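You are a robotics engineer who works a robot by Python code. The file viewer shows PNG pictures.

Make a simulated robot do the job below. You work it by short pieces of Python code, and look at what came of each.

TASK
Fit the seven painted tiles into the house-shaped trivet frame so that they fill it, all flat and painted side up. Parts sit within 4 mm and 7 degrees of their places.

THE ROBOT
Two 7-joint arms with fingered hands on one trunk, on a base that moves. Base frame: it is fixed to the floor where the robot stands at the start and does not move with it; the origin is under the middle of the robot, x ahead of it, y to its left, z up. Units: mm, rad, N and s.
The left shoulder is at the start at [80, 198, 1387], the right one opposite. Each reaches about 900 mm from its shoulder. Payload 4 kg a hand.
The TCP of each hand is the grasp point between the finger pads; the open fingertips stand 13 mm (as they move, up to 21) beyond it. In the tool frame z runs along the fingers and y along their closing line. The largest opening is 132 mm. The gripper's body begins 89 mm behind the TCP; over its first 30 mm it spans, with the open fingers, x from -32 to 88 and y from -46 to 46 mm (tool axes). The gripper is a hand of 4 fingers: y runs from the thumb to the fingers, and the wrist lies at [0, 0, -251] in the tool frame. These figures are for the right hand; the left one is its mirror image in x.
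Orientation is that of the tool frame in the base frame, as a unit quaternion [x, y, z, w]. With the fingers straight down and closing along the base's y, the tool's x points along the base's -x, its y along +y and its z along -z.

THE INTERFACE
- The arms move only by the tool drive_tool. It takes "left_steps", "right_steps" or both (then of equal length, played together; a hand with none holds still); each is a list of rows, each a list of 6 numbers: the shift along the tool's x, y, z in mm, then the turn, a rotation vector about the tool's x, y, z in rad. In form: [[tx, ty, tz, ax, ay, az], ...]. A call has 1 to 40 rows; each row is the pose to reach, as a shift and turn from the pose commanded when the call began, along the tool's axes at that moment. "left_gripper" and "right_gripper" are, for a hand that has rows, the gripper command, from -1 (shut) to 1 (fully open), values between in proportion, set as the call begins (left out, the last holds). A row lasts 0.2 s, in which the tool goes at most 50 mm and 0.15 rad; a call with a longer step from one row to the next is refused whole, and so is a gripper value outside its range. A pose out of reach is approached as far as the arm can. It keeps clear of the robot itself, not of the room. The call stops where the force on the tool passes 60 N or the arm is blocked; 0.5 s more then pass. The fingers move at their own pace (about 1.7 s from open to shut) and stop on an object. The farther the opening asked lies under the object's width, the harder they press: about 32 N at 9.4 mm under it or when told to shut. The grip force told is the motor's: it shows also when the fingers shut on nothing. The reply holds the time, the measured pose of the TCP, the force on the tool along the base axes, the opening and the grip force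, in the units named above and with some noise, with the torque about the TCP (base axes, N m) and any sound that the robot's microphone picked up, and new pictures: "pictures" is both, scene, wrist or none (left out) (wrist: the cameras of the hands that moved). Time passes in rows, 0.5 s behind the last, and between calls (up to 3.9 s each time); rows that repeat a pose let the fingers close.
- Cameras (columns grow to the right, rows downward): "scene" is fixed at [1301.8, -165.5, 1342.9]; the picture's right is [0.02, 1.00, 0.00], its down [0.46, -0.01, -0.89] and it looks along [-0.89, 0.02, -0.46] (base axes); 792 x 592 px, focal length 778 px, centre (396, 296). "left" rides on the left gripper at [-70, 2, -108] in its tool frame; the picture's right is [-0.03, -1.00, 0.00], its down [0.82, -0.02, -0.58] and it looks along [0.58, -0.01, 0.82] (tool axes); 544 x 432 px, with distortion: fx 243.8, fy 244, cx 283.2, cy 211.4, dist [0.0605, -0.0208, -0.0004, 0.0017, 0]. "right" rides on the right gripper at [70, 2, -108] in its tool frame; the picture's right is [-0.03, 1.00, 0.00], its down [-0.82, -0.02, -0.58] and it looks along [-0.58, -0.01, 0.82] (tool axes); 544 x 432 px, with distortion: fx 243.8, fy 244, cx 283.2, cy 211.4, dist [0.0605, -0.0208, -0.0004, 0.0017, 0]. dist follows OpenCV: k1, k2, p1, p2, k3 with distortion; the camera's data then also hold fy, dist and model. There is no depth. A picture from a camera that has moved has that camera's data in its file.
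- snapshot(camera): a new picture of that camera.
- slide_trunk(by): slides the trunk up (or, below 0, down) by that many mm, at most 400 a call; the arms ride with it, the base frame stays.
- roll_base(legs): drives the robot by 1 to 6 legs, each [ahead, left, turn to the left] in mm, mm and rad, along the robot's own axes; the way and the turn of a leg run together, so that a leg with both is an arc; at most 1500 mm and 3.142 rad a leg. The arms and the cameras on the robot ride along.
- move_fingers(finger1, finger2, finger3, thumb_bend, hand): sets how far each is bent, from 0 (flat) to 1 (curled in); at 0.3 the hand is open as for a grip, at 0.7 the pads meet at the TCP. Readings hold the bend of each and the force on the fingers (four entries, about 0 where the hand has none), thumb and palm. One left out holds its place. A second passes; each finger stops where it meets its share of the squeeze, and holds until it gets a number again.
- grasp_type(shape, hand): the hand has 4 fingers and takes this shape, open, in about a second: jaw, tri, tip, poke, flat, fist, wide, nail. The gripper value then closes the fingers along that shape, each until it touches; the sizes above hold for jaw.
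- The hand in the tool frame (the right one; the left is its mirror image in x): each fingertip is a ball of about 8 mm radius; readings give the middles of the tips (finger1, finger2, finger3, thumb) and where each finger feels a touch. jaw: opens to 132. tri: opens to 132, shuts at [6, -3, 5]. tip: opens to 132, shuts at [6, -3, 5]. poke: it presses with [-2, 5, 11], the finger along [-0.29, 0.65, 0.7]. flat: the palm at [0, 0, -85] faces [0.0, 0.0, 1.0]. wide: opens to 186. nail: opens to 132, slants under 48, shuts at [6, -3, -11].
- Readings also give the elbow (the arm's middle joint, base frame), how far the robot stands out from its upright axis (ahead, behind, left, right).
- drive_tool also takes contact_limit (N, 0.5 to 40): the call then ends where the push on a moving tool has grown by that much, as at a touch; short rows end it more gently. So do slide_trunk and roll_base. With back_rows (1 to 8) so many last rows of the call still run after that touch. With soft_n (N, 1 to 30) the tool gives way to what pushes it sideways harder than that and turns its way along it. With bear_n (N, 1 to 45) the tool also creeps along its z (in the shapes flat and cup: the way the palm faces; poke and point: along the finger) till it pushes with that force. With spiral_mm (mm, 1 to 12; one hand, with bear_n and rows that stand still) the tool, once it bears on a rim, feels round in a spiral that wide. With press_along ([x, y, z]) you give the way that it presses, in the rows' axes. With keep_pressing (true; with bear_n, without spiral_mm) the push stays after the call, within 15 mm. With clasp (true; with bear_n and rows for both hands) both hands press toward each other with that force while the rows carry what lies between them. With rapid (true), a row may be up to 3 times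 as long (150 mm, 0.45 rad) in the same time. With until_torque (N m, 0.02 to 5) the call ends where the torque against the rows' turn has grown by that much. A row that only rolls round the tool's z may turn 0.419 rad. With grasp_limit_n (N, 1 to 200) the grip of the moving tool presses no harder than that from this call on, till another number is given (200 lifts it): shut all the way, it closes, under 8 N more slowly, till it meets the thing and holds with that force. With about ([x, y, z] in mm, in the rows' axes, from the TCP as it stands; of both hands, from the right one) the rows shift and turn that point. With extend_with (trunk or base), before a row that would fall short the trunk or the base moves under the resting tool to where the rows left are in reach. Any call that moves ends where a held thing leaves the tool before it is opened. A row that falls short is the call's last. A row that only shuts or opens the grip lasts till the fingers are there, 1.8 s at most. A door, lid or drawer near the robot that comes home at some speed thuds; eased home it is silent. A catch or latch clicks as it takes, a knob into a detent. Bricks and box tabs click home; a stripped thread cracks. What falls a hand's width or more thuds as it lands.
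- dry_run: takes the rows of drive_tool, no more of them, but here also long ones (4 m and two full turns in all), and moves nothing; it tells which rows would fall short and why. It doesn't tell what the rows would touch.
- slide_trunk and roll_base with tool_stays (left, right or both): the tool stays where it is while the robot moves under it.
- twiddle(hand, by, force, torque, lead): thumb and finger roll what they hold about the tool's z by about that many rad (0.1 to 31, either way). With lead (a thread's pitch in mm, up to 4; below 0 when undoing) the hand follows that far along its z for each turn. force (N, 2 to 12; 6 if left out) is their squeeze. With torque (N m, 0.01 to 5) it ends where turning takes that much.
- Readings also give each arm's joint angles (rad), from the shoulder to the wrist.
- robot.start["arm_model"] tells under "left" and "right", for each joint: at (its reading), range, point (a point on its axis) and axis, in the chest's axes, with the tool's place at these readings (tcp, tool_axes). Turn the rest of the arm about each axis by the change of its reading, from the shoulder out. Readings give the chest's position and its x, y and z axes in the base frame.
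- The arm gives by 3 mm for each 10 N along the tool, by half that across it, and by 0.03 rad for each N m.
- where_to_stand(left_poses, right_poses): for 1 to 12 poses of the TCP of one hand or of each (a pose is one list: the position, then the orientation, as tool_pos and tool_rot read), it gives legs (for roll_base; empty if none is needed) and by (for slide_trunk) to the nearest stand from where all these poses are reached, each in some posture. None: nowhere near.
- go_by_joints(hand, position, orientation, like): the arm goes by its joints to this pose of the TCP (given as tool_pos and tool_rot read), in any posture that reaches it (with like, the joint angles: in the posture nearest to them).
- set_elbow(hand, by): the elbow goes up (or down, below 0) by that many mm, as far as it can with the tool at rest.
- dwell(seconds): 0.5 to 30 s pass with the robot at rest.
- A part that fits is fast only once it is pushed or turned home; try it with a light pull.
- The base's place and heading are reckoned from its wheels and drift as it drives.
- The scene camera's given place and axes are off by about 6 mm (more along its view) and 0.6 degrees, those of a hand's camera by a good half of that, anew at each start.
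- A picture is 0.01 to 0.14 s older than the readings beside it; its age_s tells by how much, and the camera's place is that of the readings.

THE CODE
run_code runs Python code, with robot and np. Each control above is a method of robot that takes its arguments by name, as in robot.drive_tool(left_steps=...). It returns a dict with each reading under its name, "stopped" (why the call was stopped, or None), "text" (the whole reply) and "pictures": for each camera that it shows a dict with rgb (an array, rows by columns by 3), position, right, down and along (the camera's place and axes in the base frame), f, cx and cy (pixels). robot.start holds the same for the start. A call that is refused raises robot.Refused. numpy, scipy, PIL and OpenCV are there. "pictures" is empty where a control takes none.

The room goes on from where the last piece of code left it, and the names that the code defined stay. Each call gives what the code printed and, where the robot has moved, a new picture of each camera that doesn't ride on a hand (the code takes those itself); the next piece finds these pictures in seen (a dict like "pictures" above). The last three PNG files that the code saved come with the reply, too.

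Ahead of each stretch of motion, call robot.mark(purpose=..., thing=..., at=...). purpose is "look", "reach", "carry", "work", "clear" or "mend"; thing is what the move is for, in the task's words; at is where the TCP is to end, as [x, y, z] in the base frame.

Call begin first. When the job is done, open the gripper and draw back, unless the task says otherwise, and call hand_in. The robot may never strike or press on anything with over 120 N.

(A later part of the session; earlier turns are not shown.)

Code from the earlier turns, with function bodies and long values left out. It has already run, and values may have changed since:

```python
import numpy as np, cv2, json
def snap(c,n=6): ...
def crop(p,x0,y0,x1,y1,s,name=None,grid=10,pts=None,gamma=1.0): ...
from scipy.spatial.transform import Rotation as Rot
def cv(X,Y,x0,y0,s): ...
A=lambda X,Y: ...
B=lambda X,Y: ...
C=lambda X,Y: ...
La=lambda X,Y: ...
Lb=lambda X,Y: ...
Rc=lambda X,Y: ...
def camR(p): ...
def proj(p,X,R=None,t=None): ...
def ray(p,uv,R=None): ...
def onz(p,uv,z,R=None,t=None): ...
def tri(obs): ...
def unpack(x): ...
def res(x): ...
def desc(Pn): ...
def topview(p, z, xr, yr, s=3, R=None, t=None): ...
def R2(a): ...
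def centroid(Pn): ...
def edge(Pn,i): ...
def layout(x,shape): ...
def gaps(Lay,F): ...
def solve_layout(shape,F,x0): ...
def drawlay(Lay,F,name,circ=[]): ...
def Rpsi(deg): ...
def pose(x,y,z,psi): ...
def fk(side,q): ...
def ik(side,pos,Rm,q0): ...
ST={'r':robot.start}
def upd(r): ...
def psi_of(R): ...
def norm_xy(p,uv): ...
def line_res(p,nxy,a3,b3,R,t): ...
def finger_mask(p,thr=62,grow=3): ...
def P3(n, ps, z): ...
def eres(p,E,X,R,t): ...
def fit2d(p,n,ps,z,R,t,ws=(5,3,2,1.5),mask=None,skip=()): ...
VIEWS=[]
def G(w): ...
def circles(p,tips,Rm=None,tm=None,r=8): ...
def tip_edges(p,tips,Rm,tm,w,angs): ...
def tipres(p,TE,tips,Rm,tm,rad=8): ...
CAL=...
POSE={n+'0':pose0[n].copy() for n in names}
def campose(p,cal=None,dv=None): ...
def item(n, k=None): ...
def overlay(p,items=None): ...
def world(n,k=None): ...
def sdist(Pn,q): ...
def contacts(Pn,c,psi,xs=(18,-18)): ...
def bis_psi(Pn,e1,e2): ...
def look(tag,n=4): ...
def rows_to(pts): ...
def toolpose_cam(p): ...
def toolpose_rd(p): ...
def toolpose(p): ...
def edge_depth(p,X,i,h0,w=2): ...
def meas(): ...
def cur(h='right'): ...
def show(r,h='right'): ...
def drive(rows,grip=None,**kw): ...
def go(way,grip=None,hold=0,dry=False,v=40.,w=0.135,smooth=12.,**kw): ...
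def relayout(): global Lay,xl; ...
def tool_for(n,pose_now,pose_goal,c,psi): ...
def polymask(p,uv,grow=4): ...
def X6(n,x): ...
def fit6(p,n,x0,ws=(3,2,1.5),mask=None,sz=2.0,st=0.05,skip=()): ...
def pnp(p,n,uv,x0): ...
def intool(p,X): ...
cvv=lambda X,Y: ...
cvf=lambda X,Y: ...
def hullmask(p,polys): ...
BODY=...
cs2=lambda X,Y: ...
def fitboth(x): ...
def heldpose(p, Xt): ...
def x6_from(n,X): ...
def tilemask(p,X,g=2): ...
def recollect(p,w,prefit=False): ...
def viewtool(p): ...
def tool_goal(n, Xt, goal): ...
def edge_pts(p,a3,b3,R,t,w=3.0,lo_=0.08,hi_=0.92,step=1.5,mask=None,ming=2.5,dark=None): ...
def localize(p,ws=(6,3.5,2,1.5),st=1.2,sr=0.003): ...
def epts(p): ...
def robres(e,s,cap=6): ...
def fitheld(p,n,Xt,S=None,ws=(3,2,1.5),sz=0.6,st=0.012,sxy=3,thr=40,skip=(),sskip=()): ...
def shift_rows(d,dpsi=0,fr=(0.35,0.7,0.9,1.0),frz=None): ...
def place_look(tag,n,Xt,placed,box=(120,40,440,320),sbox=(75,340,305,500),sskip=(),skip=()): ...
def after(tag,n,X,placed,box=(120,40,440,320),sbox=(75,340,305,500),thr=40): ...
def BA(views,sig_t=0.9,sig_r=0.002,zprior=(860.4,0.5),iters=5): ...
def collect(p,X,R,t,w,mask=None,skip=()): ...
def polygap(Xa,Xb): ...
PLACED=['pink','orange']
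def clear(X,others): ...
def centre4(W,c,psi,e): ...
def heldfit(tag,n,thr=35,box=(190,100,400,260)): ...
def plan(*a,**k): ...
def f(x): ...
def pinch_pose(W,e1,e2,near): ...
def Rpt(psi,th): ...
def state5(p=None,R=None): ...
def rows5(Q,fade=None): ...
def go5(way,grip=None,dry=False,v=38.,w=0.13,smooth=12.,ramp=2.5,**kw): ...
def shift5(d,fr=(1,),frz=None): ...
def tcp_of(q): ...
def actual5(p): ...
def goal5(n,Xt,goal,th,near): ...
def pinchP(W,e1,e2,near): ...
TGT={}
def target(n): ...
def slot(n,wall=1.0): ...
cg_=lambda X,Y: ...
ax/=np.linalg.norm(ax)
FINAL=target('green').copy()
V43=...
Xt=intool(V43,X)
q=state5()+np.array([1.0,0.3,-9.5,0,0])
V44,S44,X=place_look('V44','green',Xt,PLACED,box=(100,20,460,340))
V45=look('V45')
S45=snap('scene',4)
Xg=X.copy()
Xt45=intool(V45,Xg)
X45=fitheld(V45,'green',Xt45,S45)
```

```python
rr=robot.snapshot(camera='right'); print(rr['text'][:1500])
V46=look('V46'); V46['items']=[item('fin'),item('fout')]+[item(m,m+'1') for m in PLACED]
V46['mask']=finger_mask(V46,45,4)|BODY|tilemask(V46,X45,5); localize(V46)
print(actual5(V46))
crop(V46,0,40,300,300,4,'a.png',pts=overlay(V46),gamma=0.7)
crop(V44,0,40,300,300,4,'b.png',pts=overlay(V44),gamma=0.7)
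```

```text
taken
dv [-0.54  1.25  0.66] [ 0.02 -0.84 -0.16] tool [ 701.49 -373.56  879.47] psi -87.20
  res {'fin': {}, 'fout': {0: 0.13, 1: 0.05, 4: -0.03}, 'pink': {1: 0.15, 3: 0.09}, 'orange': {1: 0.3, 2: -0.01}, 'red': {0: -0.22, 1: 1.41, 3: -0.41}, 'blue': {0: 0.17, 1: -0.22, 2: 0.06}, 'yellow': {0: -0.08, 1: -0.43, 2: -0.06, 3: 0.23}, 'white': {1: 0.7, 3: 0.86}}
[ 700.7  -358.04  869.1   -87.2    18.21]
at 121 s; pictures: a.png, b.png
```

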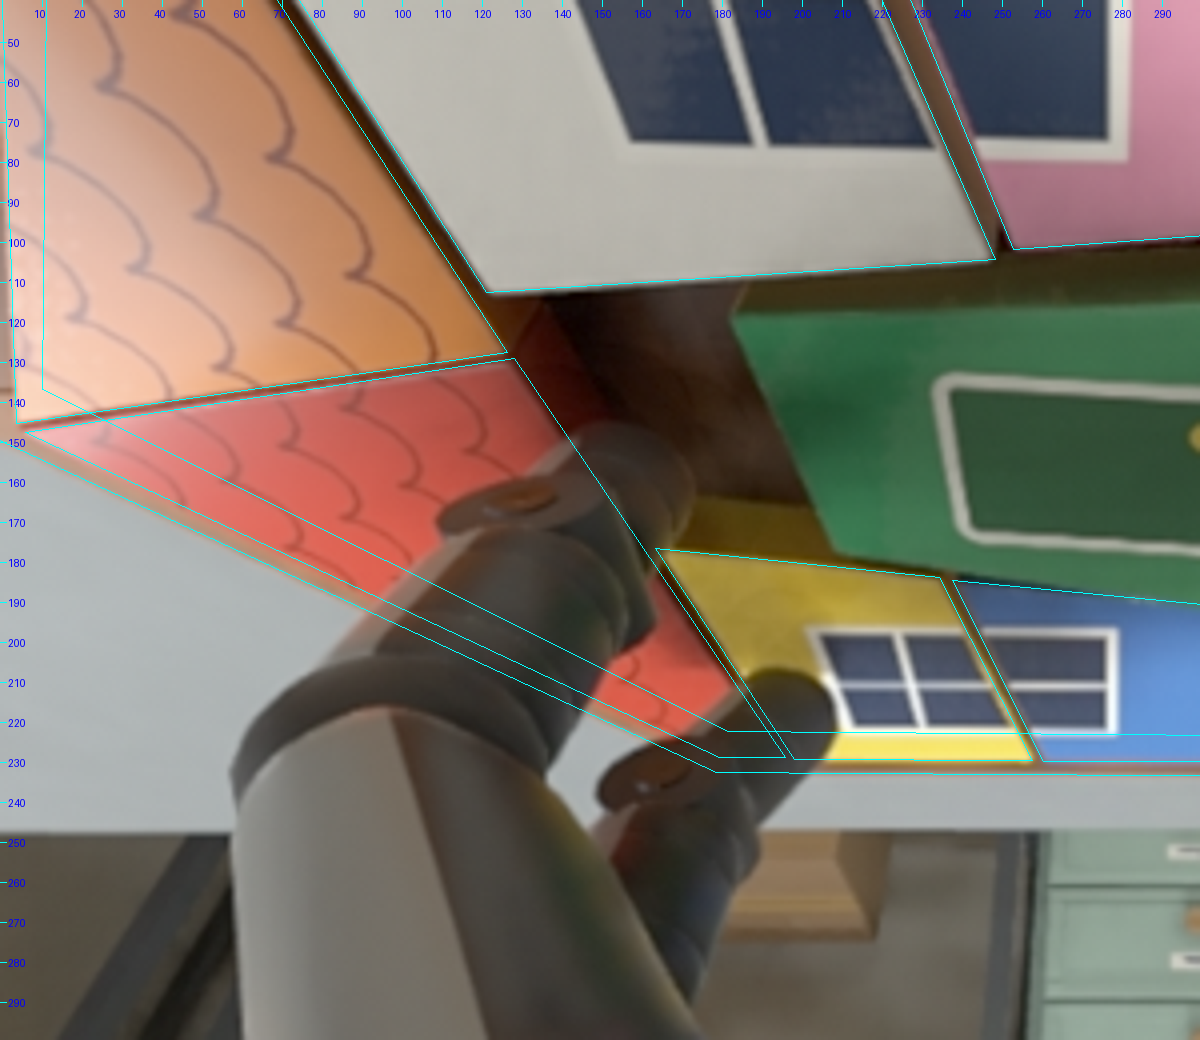

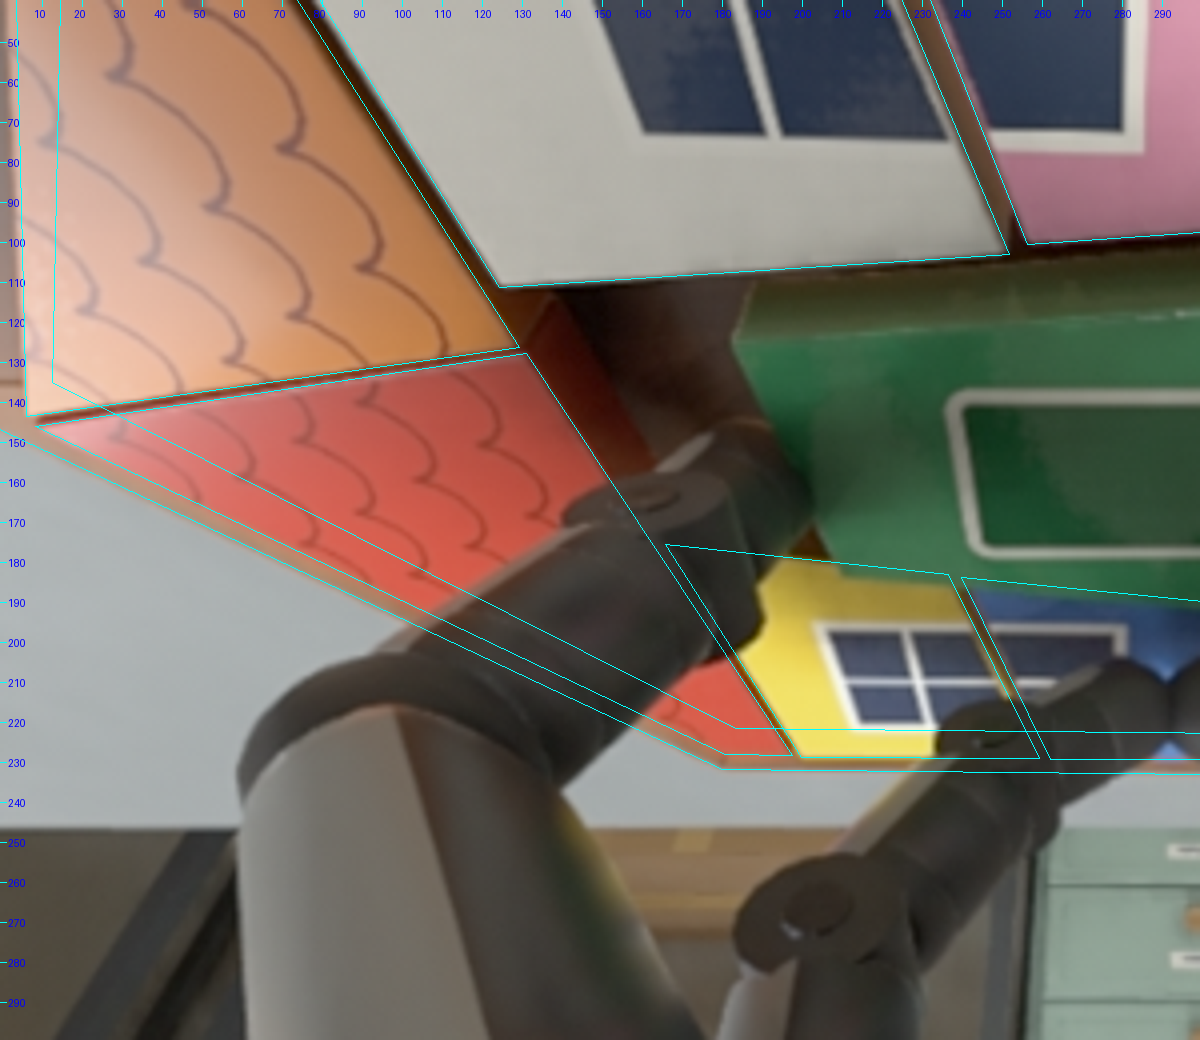

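```python
print(list(ST['r'].keys()))
for p in VIEWS:
    rd=p.get('rd')
    if rd is None: continue
    try:
        k=[k for k in rd if 'tips' in k and 'right' in k][0]
        print(p['tag'],np.round(np.array(rd[k]),0).astype(int).tolist(), {kk:rd[kk] for kk in rd if 'right' in kk and ('open' in kk or 'width' in kk or 'bend' in kk)})
    except Exception as e: print(p.get('tag'),e)
print(ST['r']['text'])
```

```text
t_bend', 'right_finger forces', 'right_fingertips', 'right_touch', 'right_joint angles', 'right_elbow', "right joints allow a turn about the tool's z of", 'trunk travel left (down, up)', 'robot x, y, heading', 'stands out', 'chest position', 'chest axes', 'pictures']
r2 [[18, 74, 6], [-19, 74, 5], [-18, -74, 5], [18, -74, 6]] {'right_width': 132.0, 'right_bend': [0.3, 0.3, 0.3, 0.3]}
pink_pre [[19, 30, 4], [-18, 31, 5], [-18, -30, 4], [18, -34, 6]] {'right_width': 51.3, 'right_bend': [0.57, 0.57, 0.57, 0.53]}
pink_low [[18, 39, 5], [-19, 39, 5], [-18, -39, 5], [18, -40, 5]] {'right_width': 61.7, 'right_bend': [0.51, 0.51, 0.51, 0.51]}
pink_touch [[18, 39, 5], [-19, 39, 5], [-18, -39, 5], [18, -40, 5]] {'right_width': 61.7, 'right_bend': [0.51, 0.51, 0.51, 0.51]}
pink_held [[18, 30, 6], [-18, 25, 5], [-19, -24, 5], [18, -30, 5]] {'right_width': 41.1, 'right_bend': [0.56, 0.6, 0.6, 0.56]}
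pink_held2 [[18, 29, 6], [-19, 23, 5], [-18, -23, 6], [19, -28, 4]] {'right_width': 39.1, 'right_bend': [0.57, 0.61, 0.61, 0.57]}
pink_over [[18, 28, 5], [-18, 22, 5], [-17, -22, 5], [18, -27, 6]] {'right_width': 37.6, 'right_bend': [0.58, 0.61, 0.62, 0.57]}
pink_down [[18, 29, 5], [-18, 22, 5], [-18, -23, 5], [18, -28, 5]] {'right_width': 38.6, 'right_bend': [0.57, 0.61, 0.61, 0.57]}
pink_home [[18, 29, 5], [-18, 22, 5], [-18, -23, 5], [18, -28, 5]] {'right_width': 38.6, 'right_bend': [0.57, 0.61, 0.61, 0.57]}
pink_rel [[18, 34, 5], [-18, 35, 5], [-18, -34, 6], [19, -35, 5]] {'right_width': 55.4, 'right_bend': [0.53, 0.53, 0.53, 0.53]}
orange_low [[18, 34, 5], [-18, 36, 5], [-18, -36, 5], [19, -35, 5]] {'right_width': 55.5, 'right_bend': [0.53, 0.53, 0.53, 0.53]}
orange_held [[18, 21, 4], [-19, 21, 5], [-18, -20, 5], [19, -17, 5]] {'right_width': 23.3, 'right_bend': [0.62, 0.62, 0.63, 0.64]}
orange_over [[18, 21, 4], [-19, 21, 5], [-18, -20, 5], [19, -17, 5]] {'right_width': 23.1, 'right_bend': [0.62, 0.62, 0.63, 0.64]}
orange_down [[18, 21, 4], [-19, 22, 5], [-18, -19, 5], [18, -18, 5]] {'right_width': 23.0, 'right_bend': [0.62, 0.62, 0.63, 0.64]}
orange_down2 [[18, 21, 4], [-18, 21, 5], [-18, -19, 5], [18, -18, 5]] {'right_width': 23.0, 'right_bend': [0.62, 0.62, 0.63, 0.64]}
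orange_rel [[17, 29, 6], [-18, 28, 5], [-18, -28, 6], [19, -28, 6]] {'right_width': 39.2, 'right_bend': [0.57, 0.57, 0.58, 0.58]}
orange_push [[18, 28, 4], [-18, 28, 5], [-18, -28, 6], [19, -28, 6]] {'right_width': 39.0, 'right_bend': [0.58, 0.57, 0.58, 0.58]}
red_low [[18, 44, 5], [-19, 44, 6], [-18, -45, 6], [19, -43, 5]] {'right_width': 72.1, 'right_bend': [0.48, 0.48, 0.48, 0.48]}
red_held [[18, 35, 4], [-17, 23, 5], [-18, -23, 4], [19, -34, 4]] {'right_width': 44.5, 'right_bend': [0.54, 0.61, 0.61, 0.54]}
red_over [[18, 35, 4], [-17, 23, 5], [-18, -23, 4], [19, -34, 4]] {'right_width': 44.4, 'right_bend': [0.54, 0.61, 0.61, 0.54]}
red_down [[18, 35, 4], [-17, 23, 5], [-18, -23, 4], [19, -34, 4]] {'right_width': 44.4, 'right_bend': [0.54, 0.61, 0.61, 0.54]}
red_rel [[18, 41, 4], [-18, 39, 5], [-19, -40, 7], [19, -41, 5]] {'right_width': 64.8, 'right_bend': [0.5, 0.51, 0.51, 0.5]}
blue_low [[18, 41, 4], [-18, 39, 5], [-19, -40, 7], [19, -40, 6]] {'right_width': 64.3, 'right_bend': [0.5, 0.51, 0.5, 0.5]}
blue_held [[18, 24, 5], [-18, 28, 4], [-18, -28, 5], [20, -25, 5]] {'right_width': 34.6, 'right_bend': [0.61, 0.58, 0.58, 0.6]}
blue_over [[18, 24, 5], [-18, 28, 4], [-18, -28, 5], [20, -25, 5]] {'right_width': 34.7, 'right_bend': [0.6, 0.58, 0.58, 0.6]}
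blue_down [[18, 24, 5], [-18, 28, 4], [-18, -28, 5], [20, -25, 5]] {'right_width': 34.7, 'right_bend': [0.6, 0.58, 0.58, 0.6]}
blue_rel [[18, 34, 5], [-18, 34, 7], [-18, -38, 5], [19, -33, 7]] {'right_width': 53.3, 'right_bend': [0.53, 0.54, 0.52, 0.55]}
blue_push [[18, 34, 5], [-18, 34, 7], [-18, -35, 5], [19, -33, 7]] {'right_width': 51.7, 'right_bend': [0.54, 0.54, 0.54, 0.55]}
blue_push2 [[18, 34, 5], [-18, 34, 7], [-18, -35, 5], [19, -33, 7]] {'right_width': 51.7, 'right_bend': [0.54, 0.54, 0.54, 0.55]}
yellow_pre [[18, 42, 5], [-19, 42, 5], [-18, -42, 5], [19, -42, 6]] {'right_width': 69.7, 'right_bend': [0.49, 0.49, 0.49, 0.49]}
yellow_low [[18, 41, 5], [-19, 41, 6], [-18, -41, 5], [19, -40, 6]] {'right_width': 65.4, 'right_bend': [0.5, 0.5, 0.5, 0.51]}
yellow_low2 [[18, 41, 5], [-19, 41, 6], [-18, -41, 5], [19, -40, 6]] {'right_width': 65.5, 'right_bend': [0.5, 0.5, 0.5, 0.51]}
yellow_held [[18, 35, 4], [-18, 7, 6], [-18, -7, 5], [20, -32, 5]] {'right_width': 32.2, 'right_bend': [0.53, 0.7, 0.7, 0.55]}
yellow_held2 [[18, 35, 5], [-18, 7, 4], [-18, -6, 5], [20, -30, 5]] {'right_width': 31.3, 'right_bend': [0.54, 0.71, 0.71, 0.56]}
yellow_over [[19, 33, 5], [-18, 7, 4], [-18, -6, 5], [20, -30, 5]] {'right_width': 31.4, 'right_bend': [0.54, 0.71, 0.71, 0.56]}
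yellow_down [[19, 33, 5], [-18, 7, 4], [-18, -6, 5], [20, -30, 5]] {'right_width': 31.4, 'right_bend': [0.54, 0.71, 0.71, 0.56]}
yellow_rel [[18, 42, 6], [-18, 40, 5], [-18, -40, 5], [19, -40, 5]] {'right_width': 64.8, 'right_bend': [0.49, 0.51, 0.51, 0.5]}
white_low [[18, 42, 6], [-17, 42, 5], [-18, -43, 5], [19, -42, 6]] {'right_width': 67.1, 'right_bend': [0.49, 0.5, 0.5, 0.49]}
white_held [[18, 33, 6], [-18, 7, 6], [-18, -7, 5], [19, -32, 5]] {'right_width': 32.1, 'right_bend': [0.55, 0.71, 0.71, 0.56]}
white_over [[18, 33, 6], [-18, 6, 4], [-18, -6, 5], [19, -32, 5]] {'right_width': 32.2, 'right_bend': [0.55, 0.71, 0.71, 0.56]}
white_down [[18, 33, 6], [-18, 6, 4], [-18, -6, 5], [19, -32, 5]] {'right_width': 32.2, 'right_bend': [0.55, 0.71, 0.71, 0.56]}
white_rel [[17, 42, 5], [-18, 41, 4], [-19, -40, 5], [19, -40, 5]] {'right_width': 64.5, 'right_bend': [0.49, 0.51, 0.51, 0.51]}
green_low [[17, 58, 6], [-18, 58, 6], [-18, -56, 6], [20, -58, 5]] {'right_width': 97.8, 'right_bend': [0.4, 0.4, 0.4, 0.41]}
green_held [[17, 47, 6], [-18, 13, 6], [-18, -13, 6], [19, -57, 6]] {'right_width': 58.3, 'right_bend': [0.47, 0.67, 0.67, 0.43]}
green_held2 [[18, 48, 6], [-18, 6, 5], [-18, -6, 5], [19, -51, 5]] {'right_width': 53.2, 'right_bend': [0.46, 0.71, 0.71, 0.45]}
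green_over [[18, 48, 6], [-18, 6, 5], [-18, -6, 5], [19, -51, 5]] {'right_width': 52.2, 'right_bend': [0.46, 0.7, 0.71, 0.46]}
V44 [[18, 48, 6], [-18, 6, 5], [-18, -6, 5], [19, -51, 5]] {'right_width': 52.2, 'right_bend': [0.46, 0.7, 0.71, 0.46]}
V45 [[18, 57, 6], [-18, 56, 4], [-18, -56, 4], [19, -68, 5]] {'right_width': 102.9, 'right_bend': [0.4, 0.41, 0.41, 0.36]}
V46 [[18, 57, 6], [-18, 56, 4], [-18, -56, 4], [19, -68, 5]] {'right_width': 102.9, 'right_bend': [0.4, 0.41, 0.41, 0.36]}
time: 119.2
left_tool_pos: [562.2, 408.0, 950.0]
left_tool_rot: [-0.001, 1.0, -0.001, 0.001]
left_contact_force: [1.0, 0.4, -0.6]
left_mean force: [0.01, -0.14, 0.32]
left_ft_torque: [0.01, -0.04, -0.02]
left_width: 131.9
left_gripper_force: 0.1
left_shape: jaw
left_bend: [0.3, 0.3, 0.3, 0.3]
left_finger forces: [0.0, 0.0, 0.1, 0.1, 0.0, 0.1]
left_fingertips: [[-18.0, 74.9, 5.4], [18.6, 74.0, 4.7], [17.9, -73.9, 5.0], [-18.3, -74.3, 5.1]]
left_joint angles: [0.354, -0.368, 1.478, 0.881, 2.056, 2.63, -3.012]
left_elbow: [287.4, 305.1, 1110.4]
right_tool_pos: [701.4, -373.2, 879.8]
right_tool_rot: [0.681, 0.715, -0.11, 0.114]
right_contact_force: [3.4, 0.2, -0.4]
right_mean force: [2.49, -0.01, 0.41]
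right_ft_torque: [-0.02, -0.03, -0.09]
right_width: 102.9
right_gripper_force: 0.0
right_shape: tip
right_bend: [0.4, 0.41, 0.41, 0.36]
right_finger forces: [0.1, 0.0, 0.0, 0.0, 3.5, 0.0]
right_fingertips: [[18.3, 56.8, 5.5], [-17.8, 55.6, 4.4], [-17.8, -56.2, 4.5], [19.2, -67.9, 4.8]]
right_touch: [-, -, -, [23.7, -75.2, 6.7]]
right_joint angles: [0.321, 0.602, 0.131, 1.119, 2.105, 2.138, 1.967]
right_elbow: [403.7, -201.9, 1070.0]
right joints allow a turn about the tool's z of: [1.047, -5.236]
trunk travel left (down, up): [-720.0, 120.0]
robot x, y, heading: [105.1, 74.3, 0.002]
stands out: [671.0, 275.0, 418.0, 479.0]
chest position: [108.8, 72.5, 1310.5]
chest axes: [[1.0, 0.0009, -0.0031], [-0.0009, 1.0, 0.0002], [0.0031, -0.0002, 1.0]]
at 121 s; pictures: none, as the robot has not moved
```

```python
q=state5()+np.array([3.5,0,0.3,0,0])
robot.mark(purpose='reach',thing='wide end of the green door tile',at=[float(a) for a in tcp_of(q)])
r=drive(shift5([3.5,0,0.3],fr=(0.6,1)))
print(r['right_mean force'] if 'right_mean force' in r else None)
```

```text
t 121.5 stop None 
  pos [ 704.7  -373.7   879.92] cmd [ 704.33 -373.26  880.12] read [704.1, -373.9, 879.2] psi -87.23 tilt [  14.  -311.5] F [1.2, -0.3, -0.1] w 104.1 g 0.0 q7 1.979 chestz 1310.5 
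  tips [[18.3, 56.8, 5.5], [-17.8, 55.6, 4.4], [-18.4, -56.6, 4.5], [17.9, -69.3, 4.2]] [0.4, 0.41, 0.41, 0.35] [0.0, 0.0, 0.1, 0.0, 0.6, 0.0]
   right_touch: [-, -, -, [17.0, -76.7, 9.8]]
None
at 122 s; pictures: scene
```

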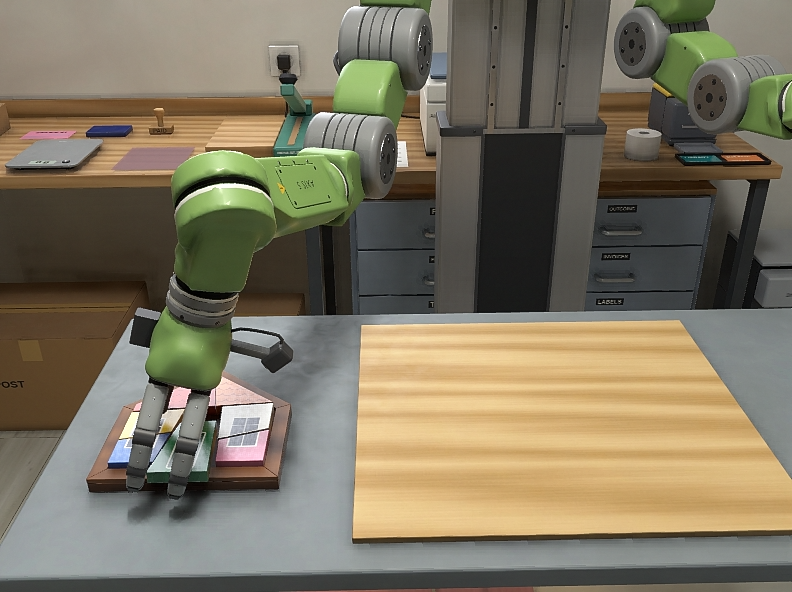

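```python
B=np.array([18.3,56.8,5.5]); TB=np.array([18.,-69.5,4.5])
p0,R0=cur(); b0=p0+R0.apply(B); print('ball cmd',b0.round(1),'thumb',(p0+R0.apply(TB)).round(1))
off=np.array([-0.7,-0.6,-1.1])
def ballrows(Q):
    p0,R0=cur(); rows=[]
    for b,R in Q:
        p=np.array(b)-R.apply(B); rows.append([float(a) for a in np.r_[R0.inv().apply(p-p0),(R0.inv()*R).as_rotvec()]])
    return rows
hx=np.array([0.02,1.0,0]); hx/=np.linalg.norm(hx)
def Rroll(a): return Rot.from_rotvec(hx*np.radians(a))*R0
b1=np.array([741.0+8+2.0,-359.8,868.9])-off
Q=[]
for f,g,ex in [(0.12,0,1.5),(0.38,0.0,2.0),(0.66,0.12,1.5),(0.88,0.42,0.5),(1,0.78,0),(1,1,0)]:
    Q.append((b0+(b1-b0)*g+np.array([ex,0,0]),Rroll(7*f)))
for b,R in Q: print(b.round(1),(b+R.apply(TB-B)).round(1),(b+R.apply(np.array([-18,-56.5,4.5])-B)).round(1),(b+R.apply(np.array([-18,55.6,4.5])-B)).round(1))
rows=ballrows(Q); print(robot.dry_run(right_steps=rows)['text'])
```

```text
ball cmd [ 760.3 -354.7  869.2] thumb [ 634.1 -361.   870.3]
[ 761.8 -354.7  869.2] [ 635.7 -361.   872.1] [ 650.5 -394.6  883. ] [ 762.5 -389.   881.4]
[ 762.3 -354.7  869.2] [ 636.3 -361.   876.1] [ 651.5 -394.6  886.5] [ 763.4 -389.   881.3]
[ 760.7 -355.3  869.3] [ 635.1 -361.6  880.5] [ 650.6 -395.1  890.4] [ 762.2 -389.5  881.4]
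[ 757.2 -356.6  869.6] [ 631.9 -362.9  884.1] [ 647.7 -396.5  893.5] [ 759.  -390.9  881.5]
[ 753.6 -358.2  869.8] [ 628.5 -364.5  886.2] [ 644.5 -398.1  895.4] [ 755.6 -392.5  881.8]
[ 751.7 -359.2  870. ] [ 626.6 -365.5  886.4] [ 642.6 -399.1  895.6] [ 753.7 -393.5  881.9]
every row is in reach
right fingertips at the last pose, as now bent (base frame): [[751.0, -360.0, 871.0], [753.0, -394.0, 881.0], [641.0, -400.0, 895.0], [626.0, -367.0, 886.0]]
at 122 s; pictures: scene
```

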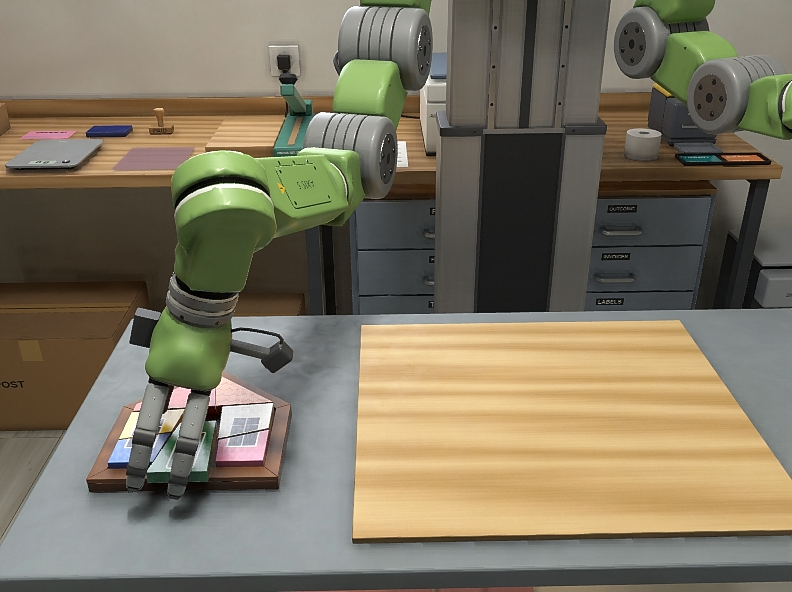

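```python
robot.mark(purpose='reach',thing='wide end of the green door tile',at=[float(a) for a in Q[-1][0]-Q[-1][1].apply(B)])
r=drive(rows)
def green_look(tag,Xg,box=(100,20,500,340)):
    V=look(tag); V['items']=[item('fin'),item('fout')]+[item(m,m+'1') for m in PLACED]
    V['mask']=finger_mask(V,45,4)|BODY|tilemask(V,Xg,5); localize(V)
    Rt,tt=viewtool(V); tips=np.array(ST['r']['right_fingertips']); print('tips world',(tt+tips@Rt.T).round(1).tolist())
    S=snap('scene',4); S['tag']=tag
    Xn=fitheld(V,'green',intool(V,Xg),S)
    print(Xn.round(1).tolist(),'\nFINAL-X',(P3('green',FINAL,0)-Xn)[:,:2].round(1).tolist(), clear(Xn,[]))
    crop(V,*box,3,'a.png',pts=overlay(V)+[proj(V,Xn,*campose(V))],gamma=0.7)
    crop(S,75,340,305,510,5,'c.png',pts=[proj(S,Xn,*campose(S))])
    return V,S,Xn
V47,S47,X47=green_look('V47',X45)
```

```text
t 124.1 stop None 
  pos [ 698.24 -378.55  887.81] cmd [ 697.5  -377.77  887.58] read [698.6, -378.8, 888.0] psi -87.00 tilt [ -97.9 -308.8] F [-0.4, -0.6, -0.4] w 97.6 g 0.0 q7 1.895 chestz 1310.5 
  tips [[18.3, 56.8, 5.5], [-17.8, 55.6, 4.4], [-18.4, -56.6, 4.5], [17.7, -56.0, 5.2]] [0.4, 0.41, 0.41, 0.4] [0.0, 0.1, 0.0, 0.0, 0.0, 0.0]
dv [ 0.43  2.27 -0.03] [-0.33 -0.18 -0.84] tool [ 697.9  -378.73  886.96] psi -87.00
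  res {'fin': {}, 'fout': {0: 0.18, 1: -0.05, 2: 0.05, 4: -0.04}, 'pink': {1: -0.03, 3: -0.16}, 'orange': {0: 0.47, 1: 0.67, 2: 0.06}, 'red': {0: -0.23, 1: 1.24, 3: -0.56}, 'blue': {0: 0.04, 1: -0.18, 2: 0.06}, 'yellow': {0: -0.17, 1: -0.37, 2: -0.1, 3: 0.09}, 'white': {1: 0.22, 3: 1.0}}
tips world [[752.1, -360.1, 869.3], [754.1, -394.1, 881.4], [642.9, -400.5, 895.1], [640.3, -366.4, 883.5]]
held res {0: -0.03, 1: -0.08, 2: 0.02, 3: 0.07} {0: -0.05, 1: 0.3, 2: 0.54, 3: 0.08}
[[655.0, -376.4, 864.7], [651.7, -339.4, 864.6], [740.1, -331.3, 870.9], [740.4, -387.9, 870.7]] 
FINAL-X [[-24.7, 1.1], [-24.7, 1.1], [-24.5, 1.3], [-24.4, 1.3]] {'wall4': [-23.1, -22.6], 'pink': 5.1, 'blue': 3.4, 'yellow': 3.1, 'white': 4.2}
at 124 s; pictures: scene, a.png, c.png
```

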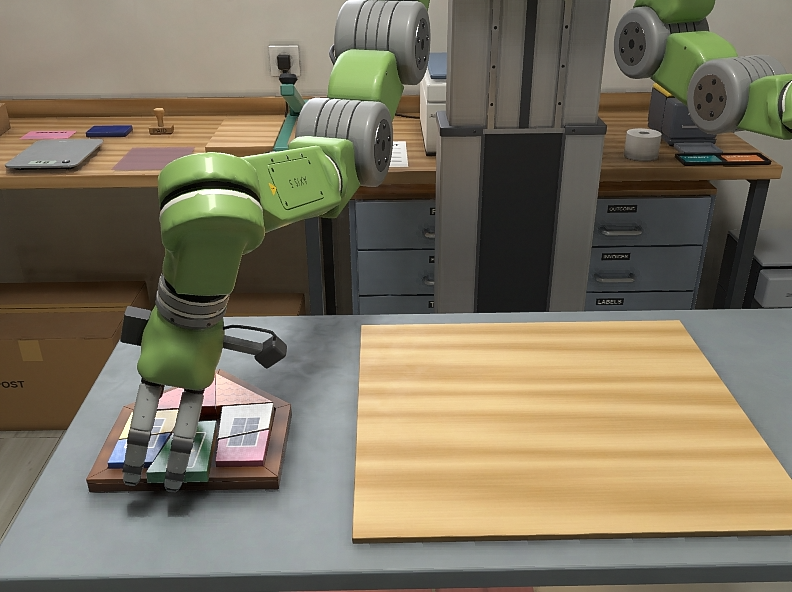

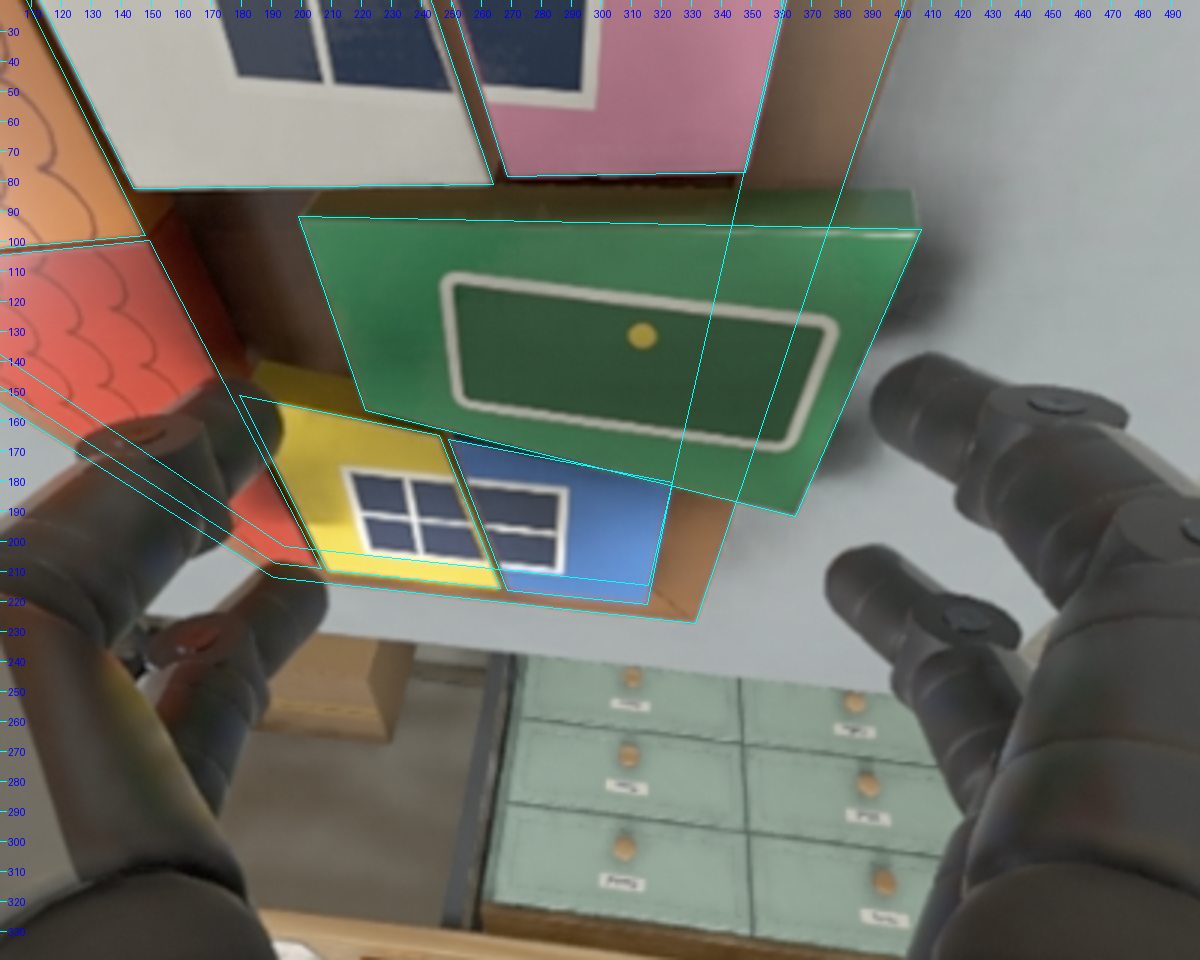

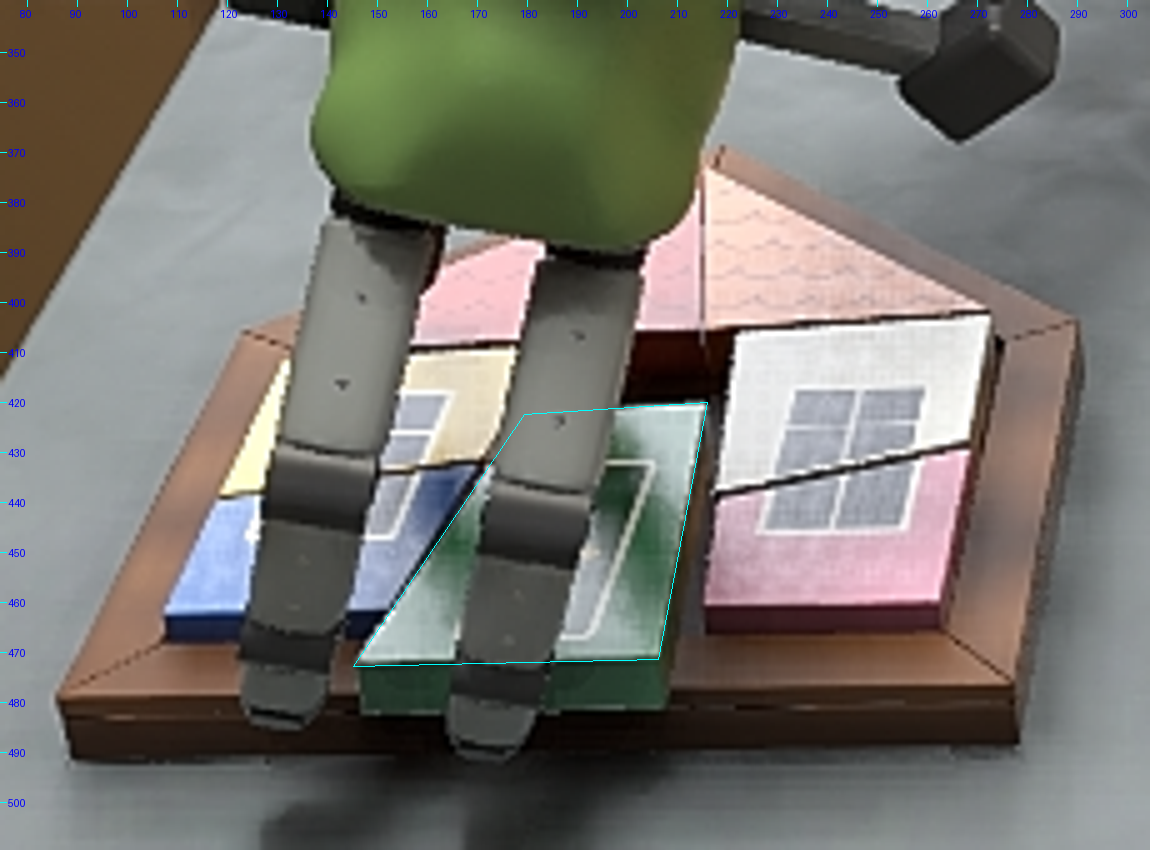

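```python
p0,R0=cur(); b0=p0+R0.apply(B); d=np.array([-28.0,1.3,-0.7])
Q=[(b0+d*np.array([f,f,min(1,3*f)]),R0) for f in (0.08,0.22,0.38,0.54,0.7,0.83,0.92,0.97,1)]
robot.mark(purpose='work',thing='slide the green door tile home',at=[float(a) for a in Q[-1][0]-R0.apply(B)])
r=drive(ballrows(Q),contact_limit=2.5)
Xg=P3('green',FINAL,CAL['zp'])
V48,S48,X48=green_look('V48',Xg)
```

```text
t 126.4 stop None 
  pos [ 669.25 -377.21  886.55] cmd [ 669.5  -376.47  886.88] read [668.8, -378.4, 886.3] psi -87.02 tilt [ -97.3 -308.3] F [0.4, -0.6, -0.7] w 96.5 g 0.1 q7 1.787 chestz 1310.5 
  tips [[17.7, 56.6, 4.3], [-17.8, 55.6, 4.4], [-18.4, -56.6, 4.5], [17.7, -56.0, 5.2]] [0.41, 0.41, 0.41, 0.41] [0.1, 0.0, 0.1, 0.0, 0.1, 0.0]
dv [0.55 3.5  1.05] [ 0.25  0.25 -0.28] tool [ 669.51 -376.96  886.27] psi -86.96
  res {'fin': {}, 'fout': {0: 0.19, 1: 0.03, 2: -0.05, 4: -0.01}, 'pink': {1: -0.01, 3: -0.04}, 'orange': {0: 0.17, 1: 0.54, 2: 0.11}, 'red': {0: -0.33, 1: 1.29, 2: -0.17, 3: -0.38}, 'blue': {0: 0.05, 1: -0.11, 2: 0.12}, 'yellow': {1: -0.41, 2: -0.04, 3: 0.29}, 'white': {1: 0.54, 3: 0.76}}
tips world [[723.6, -358.5, 870.0], [725.7, -392.3, 880.7], [614.6, -398.8, 894.5], [611.9, -364.7, 882.9]]
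held res {0: 0.22, 1: -0.27, 2: 0.05, 3: -0.96} {0: -0.26, 1: 0.04, 2: -0.05, 3: -0.31}
[[630.5, -374.3, 865.0], [627.7, -337.2, 864.4], [716.4, -330.3, 864.3], [715.9, -387.0, 865.3]] 
FINAL-X [[-0.1, -1.0], [-0.7, -1.0], [-0.9, 0.4], [0.0, 0.4]] {'wall4': [1.1, 1.4], 'pink': 1.7, 'orange': 2.8, 'red': 2.1, 'blue': 1.0, 'yellow': 1.4, 'white': -0.3}
at 126 s; pictures: scene, a.png, c.png
```

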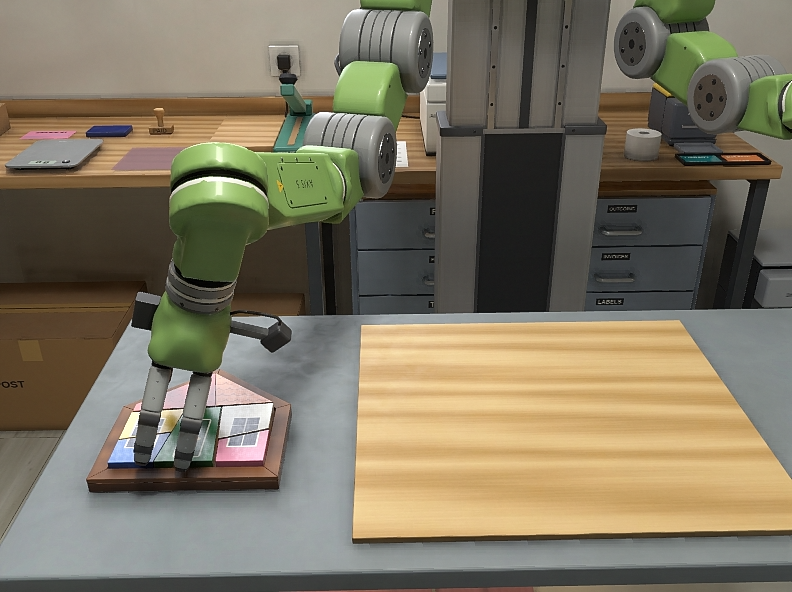

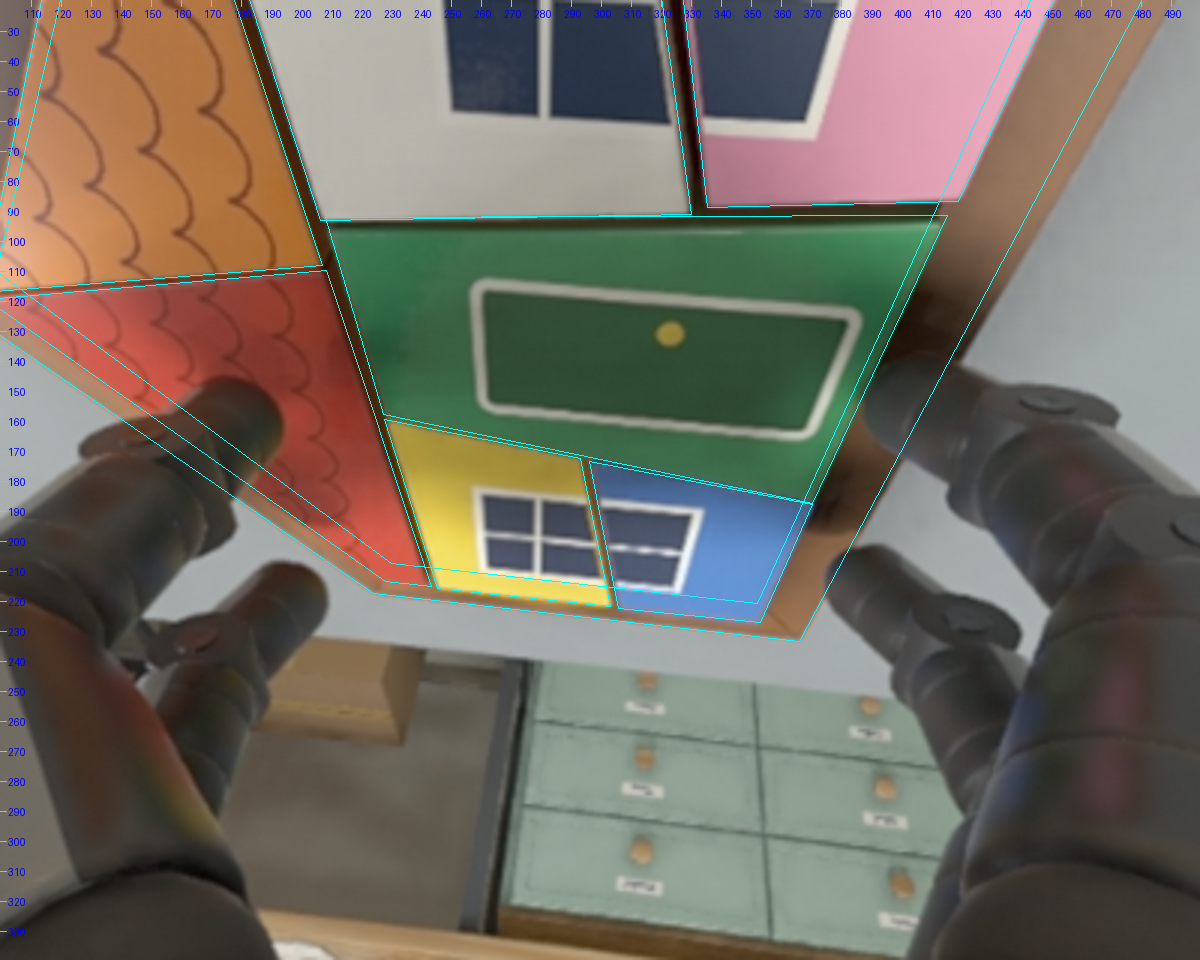

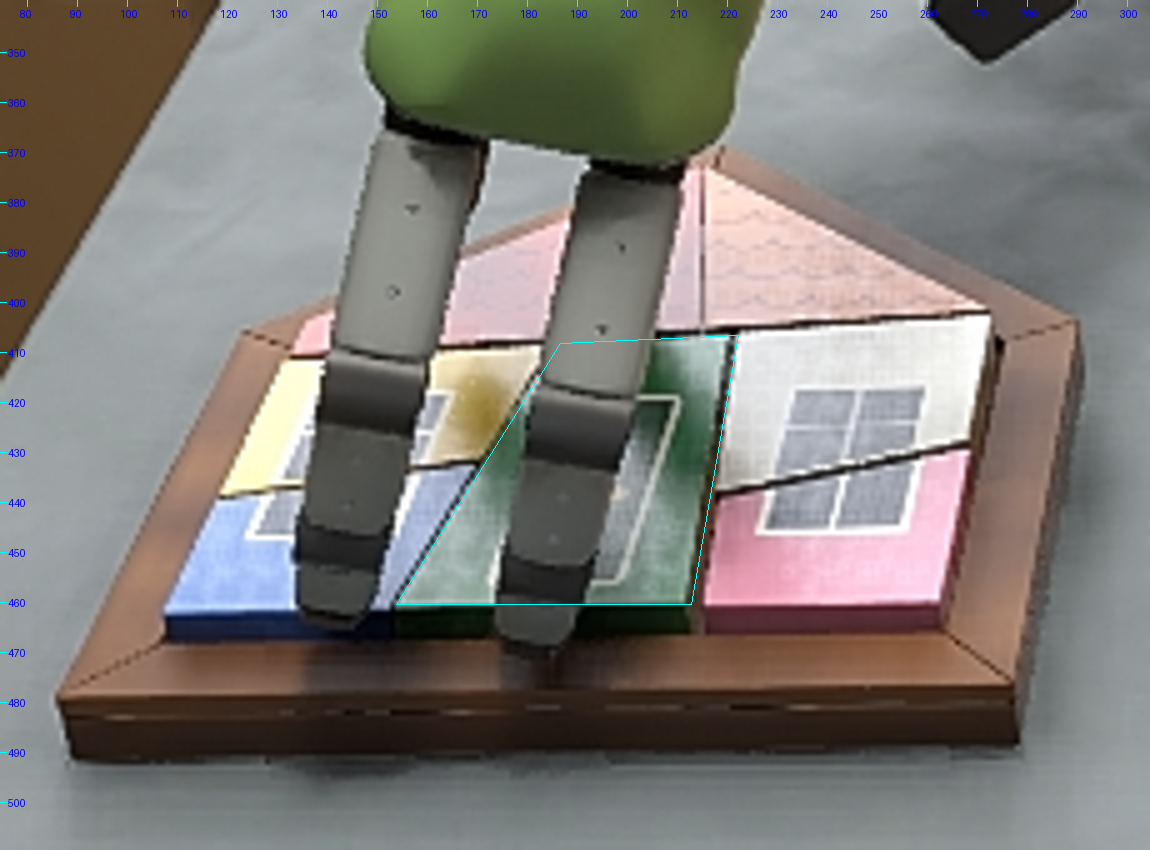

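```python
s=state5(); print(s)
way=[(s[0]+1.5,s[1],s[2]+22,s[3],18),(632,-305,1000,-90,0)]
go5(way,dry=True)
robot.mark(purpose='clear',thing='finished trivet',at=[float(a) for a in tcp_of(way[-1])])
r=go5(way,grip=1.0,v=30.)
POSE['green1']=x6_from('green',X48)[:3].copy()
ALL=PLACED+['green']
V49=look('V49',6); V49['items']=[item('fin'),item('fout')]+[item(m,m+'1') for m in ALL]
V49['mask']=finger_mask(V49,35,3)|BODY; localize(V49)
S49=snap('scene',6); S49['items']=V49['items']
crop(V49,150,20,420,260,5,'a.png',gamma=0.8)
crop(V49,150,20,420,260,5,'b.png',pts=overlay(V49),gamma=0.8)
crop(S49,75,345,305,500,6,'c.png')
```

```text
[ 667.47 -360.89  876.77  -87.1    17.38]
7 every row is in reach
right fingertips at the last pose, as now bent (base frame): [[687.0, -306.0, 1000.0], [687.0, -342.0, 1000.0], [574.0, -342.0, 1000.0], [575.0, -306.0, 1000.0]]
t 128.5 stop None 
  pos [ 631.34 -325.97 1004.3 ] cmd [ 632. -323. 1005.] read [631.3, -326.0, 1005.1] psi -89.92 tilt [ 1.4 -3.5] F [0.4, 0.6, 0.1] w 131.8 g 0.1 q7 1.405 chestz 1310.5 
  tips [[18.4, 73.9, 6.4], [-17.5, 74.9, 6.2], [-17.9, -74.2, 4.6], [17.7, -74.7, 4.6]] [0.29, 0.29, 0.3, 0.3] [0.0, 0.0, 0.0, 0.0, 0.0, 0.0]
dv [0.97 1.87 0.87] [ 0.82  0.83 -0.99] tool [ 632.17 -325.15 1003.3 ] psi -89.87
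  res {'fin': {3: -0.17}, 'fout': {0: 0.2, 1: 0.15, 2: 0.13, 3: 0.1, 4: -0.07}, 'pink': {0: -0.09, 1: 0.13, 2: -0.14, 3: -0.31}, 'orange': {0: 0.02, 1: -0.06, 2: 0.13}, 'red': {0: -1.13, 1: 0.21, 2: -0.14, 3: -0.46}, 'blue': {0: -0.08, 1: -0.02, 2: 0.32, 3: 0.13}, 'yellow': {0: 0.12, 1: -0.27, 2: 0.07, 3: 0.09}, 'white': {0: -0.07, 1: 0.04, 2: -0.04, 3: -0.02}, 'green': {0: -0.36, 1: 0.01, 2: -0.11, 3: -1.17}}
at 128 s; pictures: scene, a.png, b.png, c.png
```

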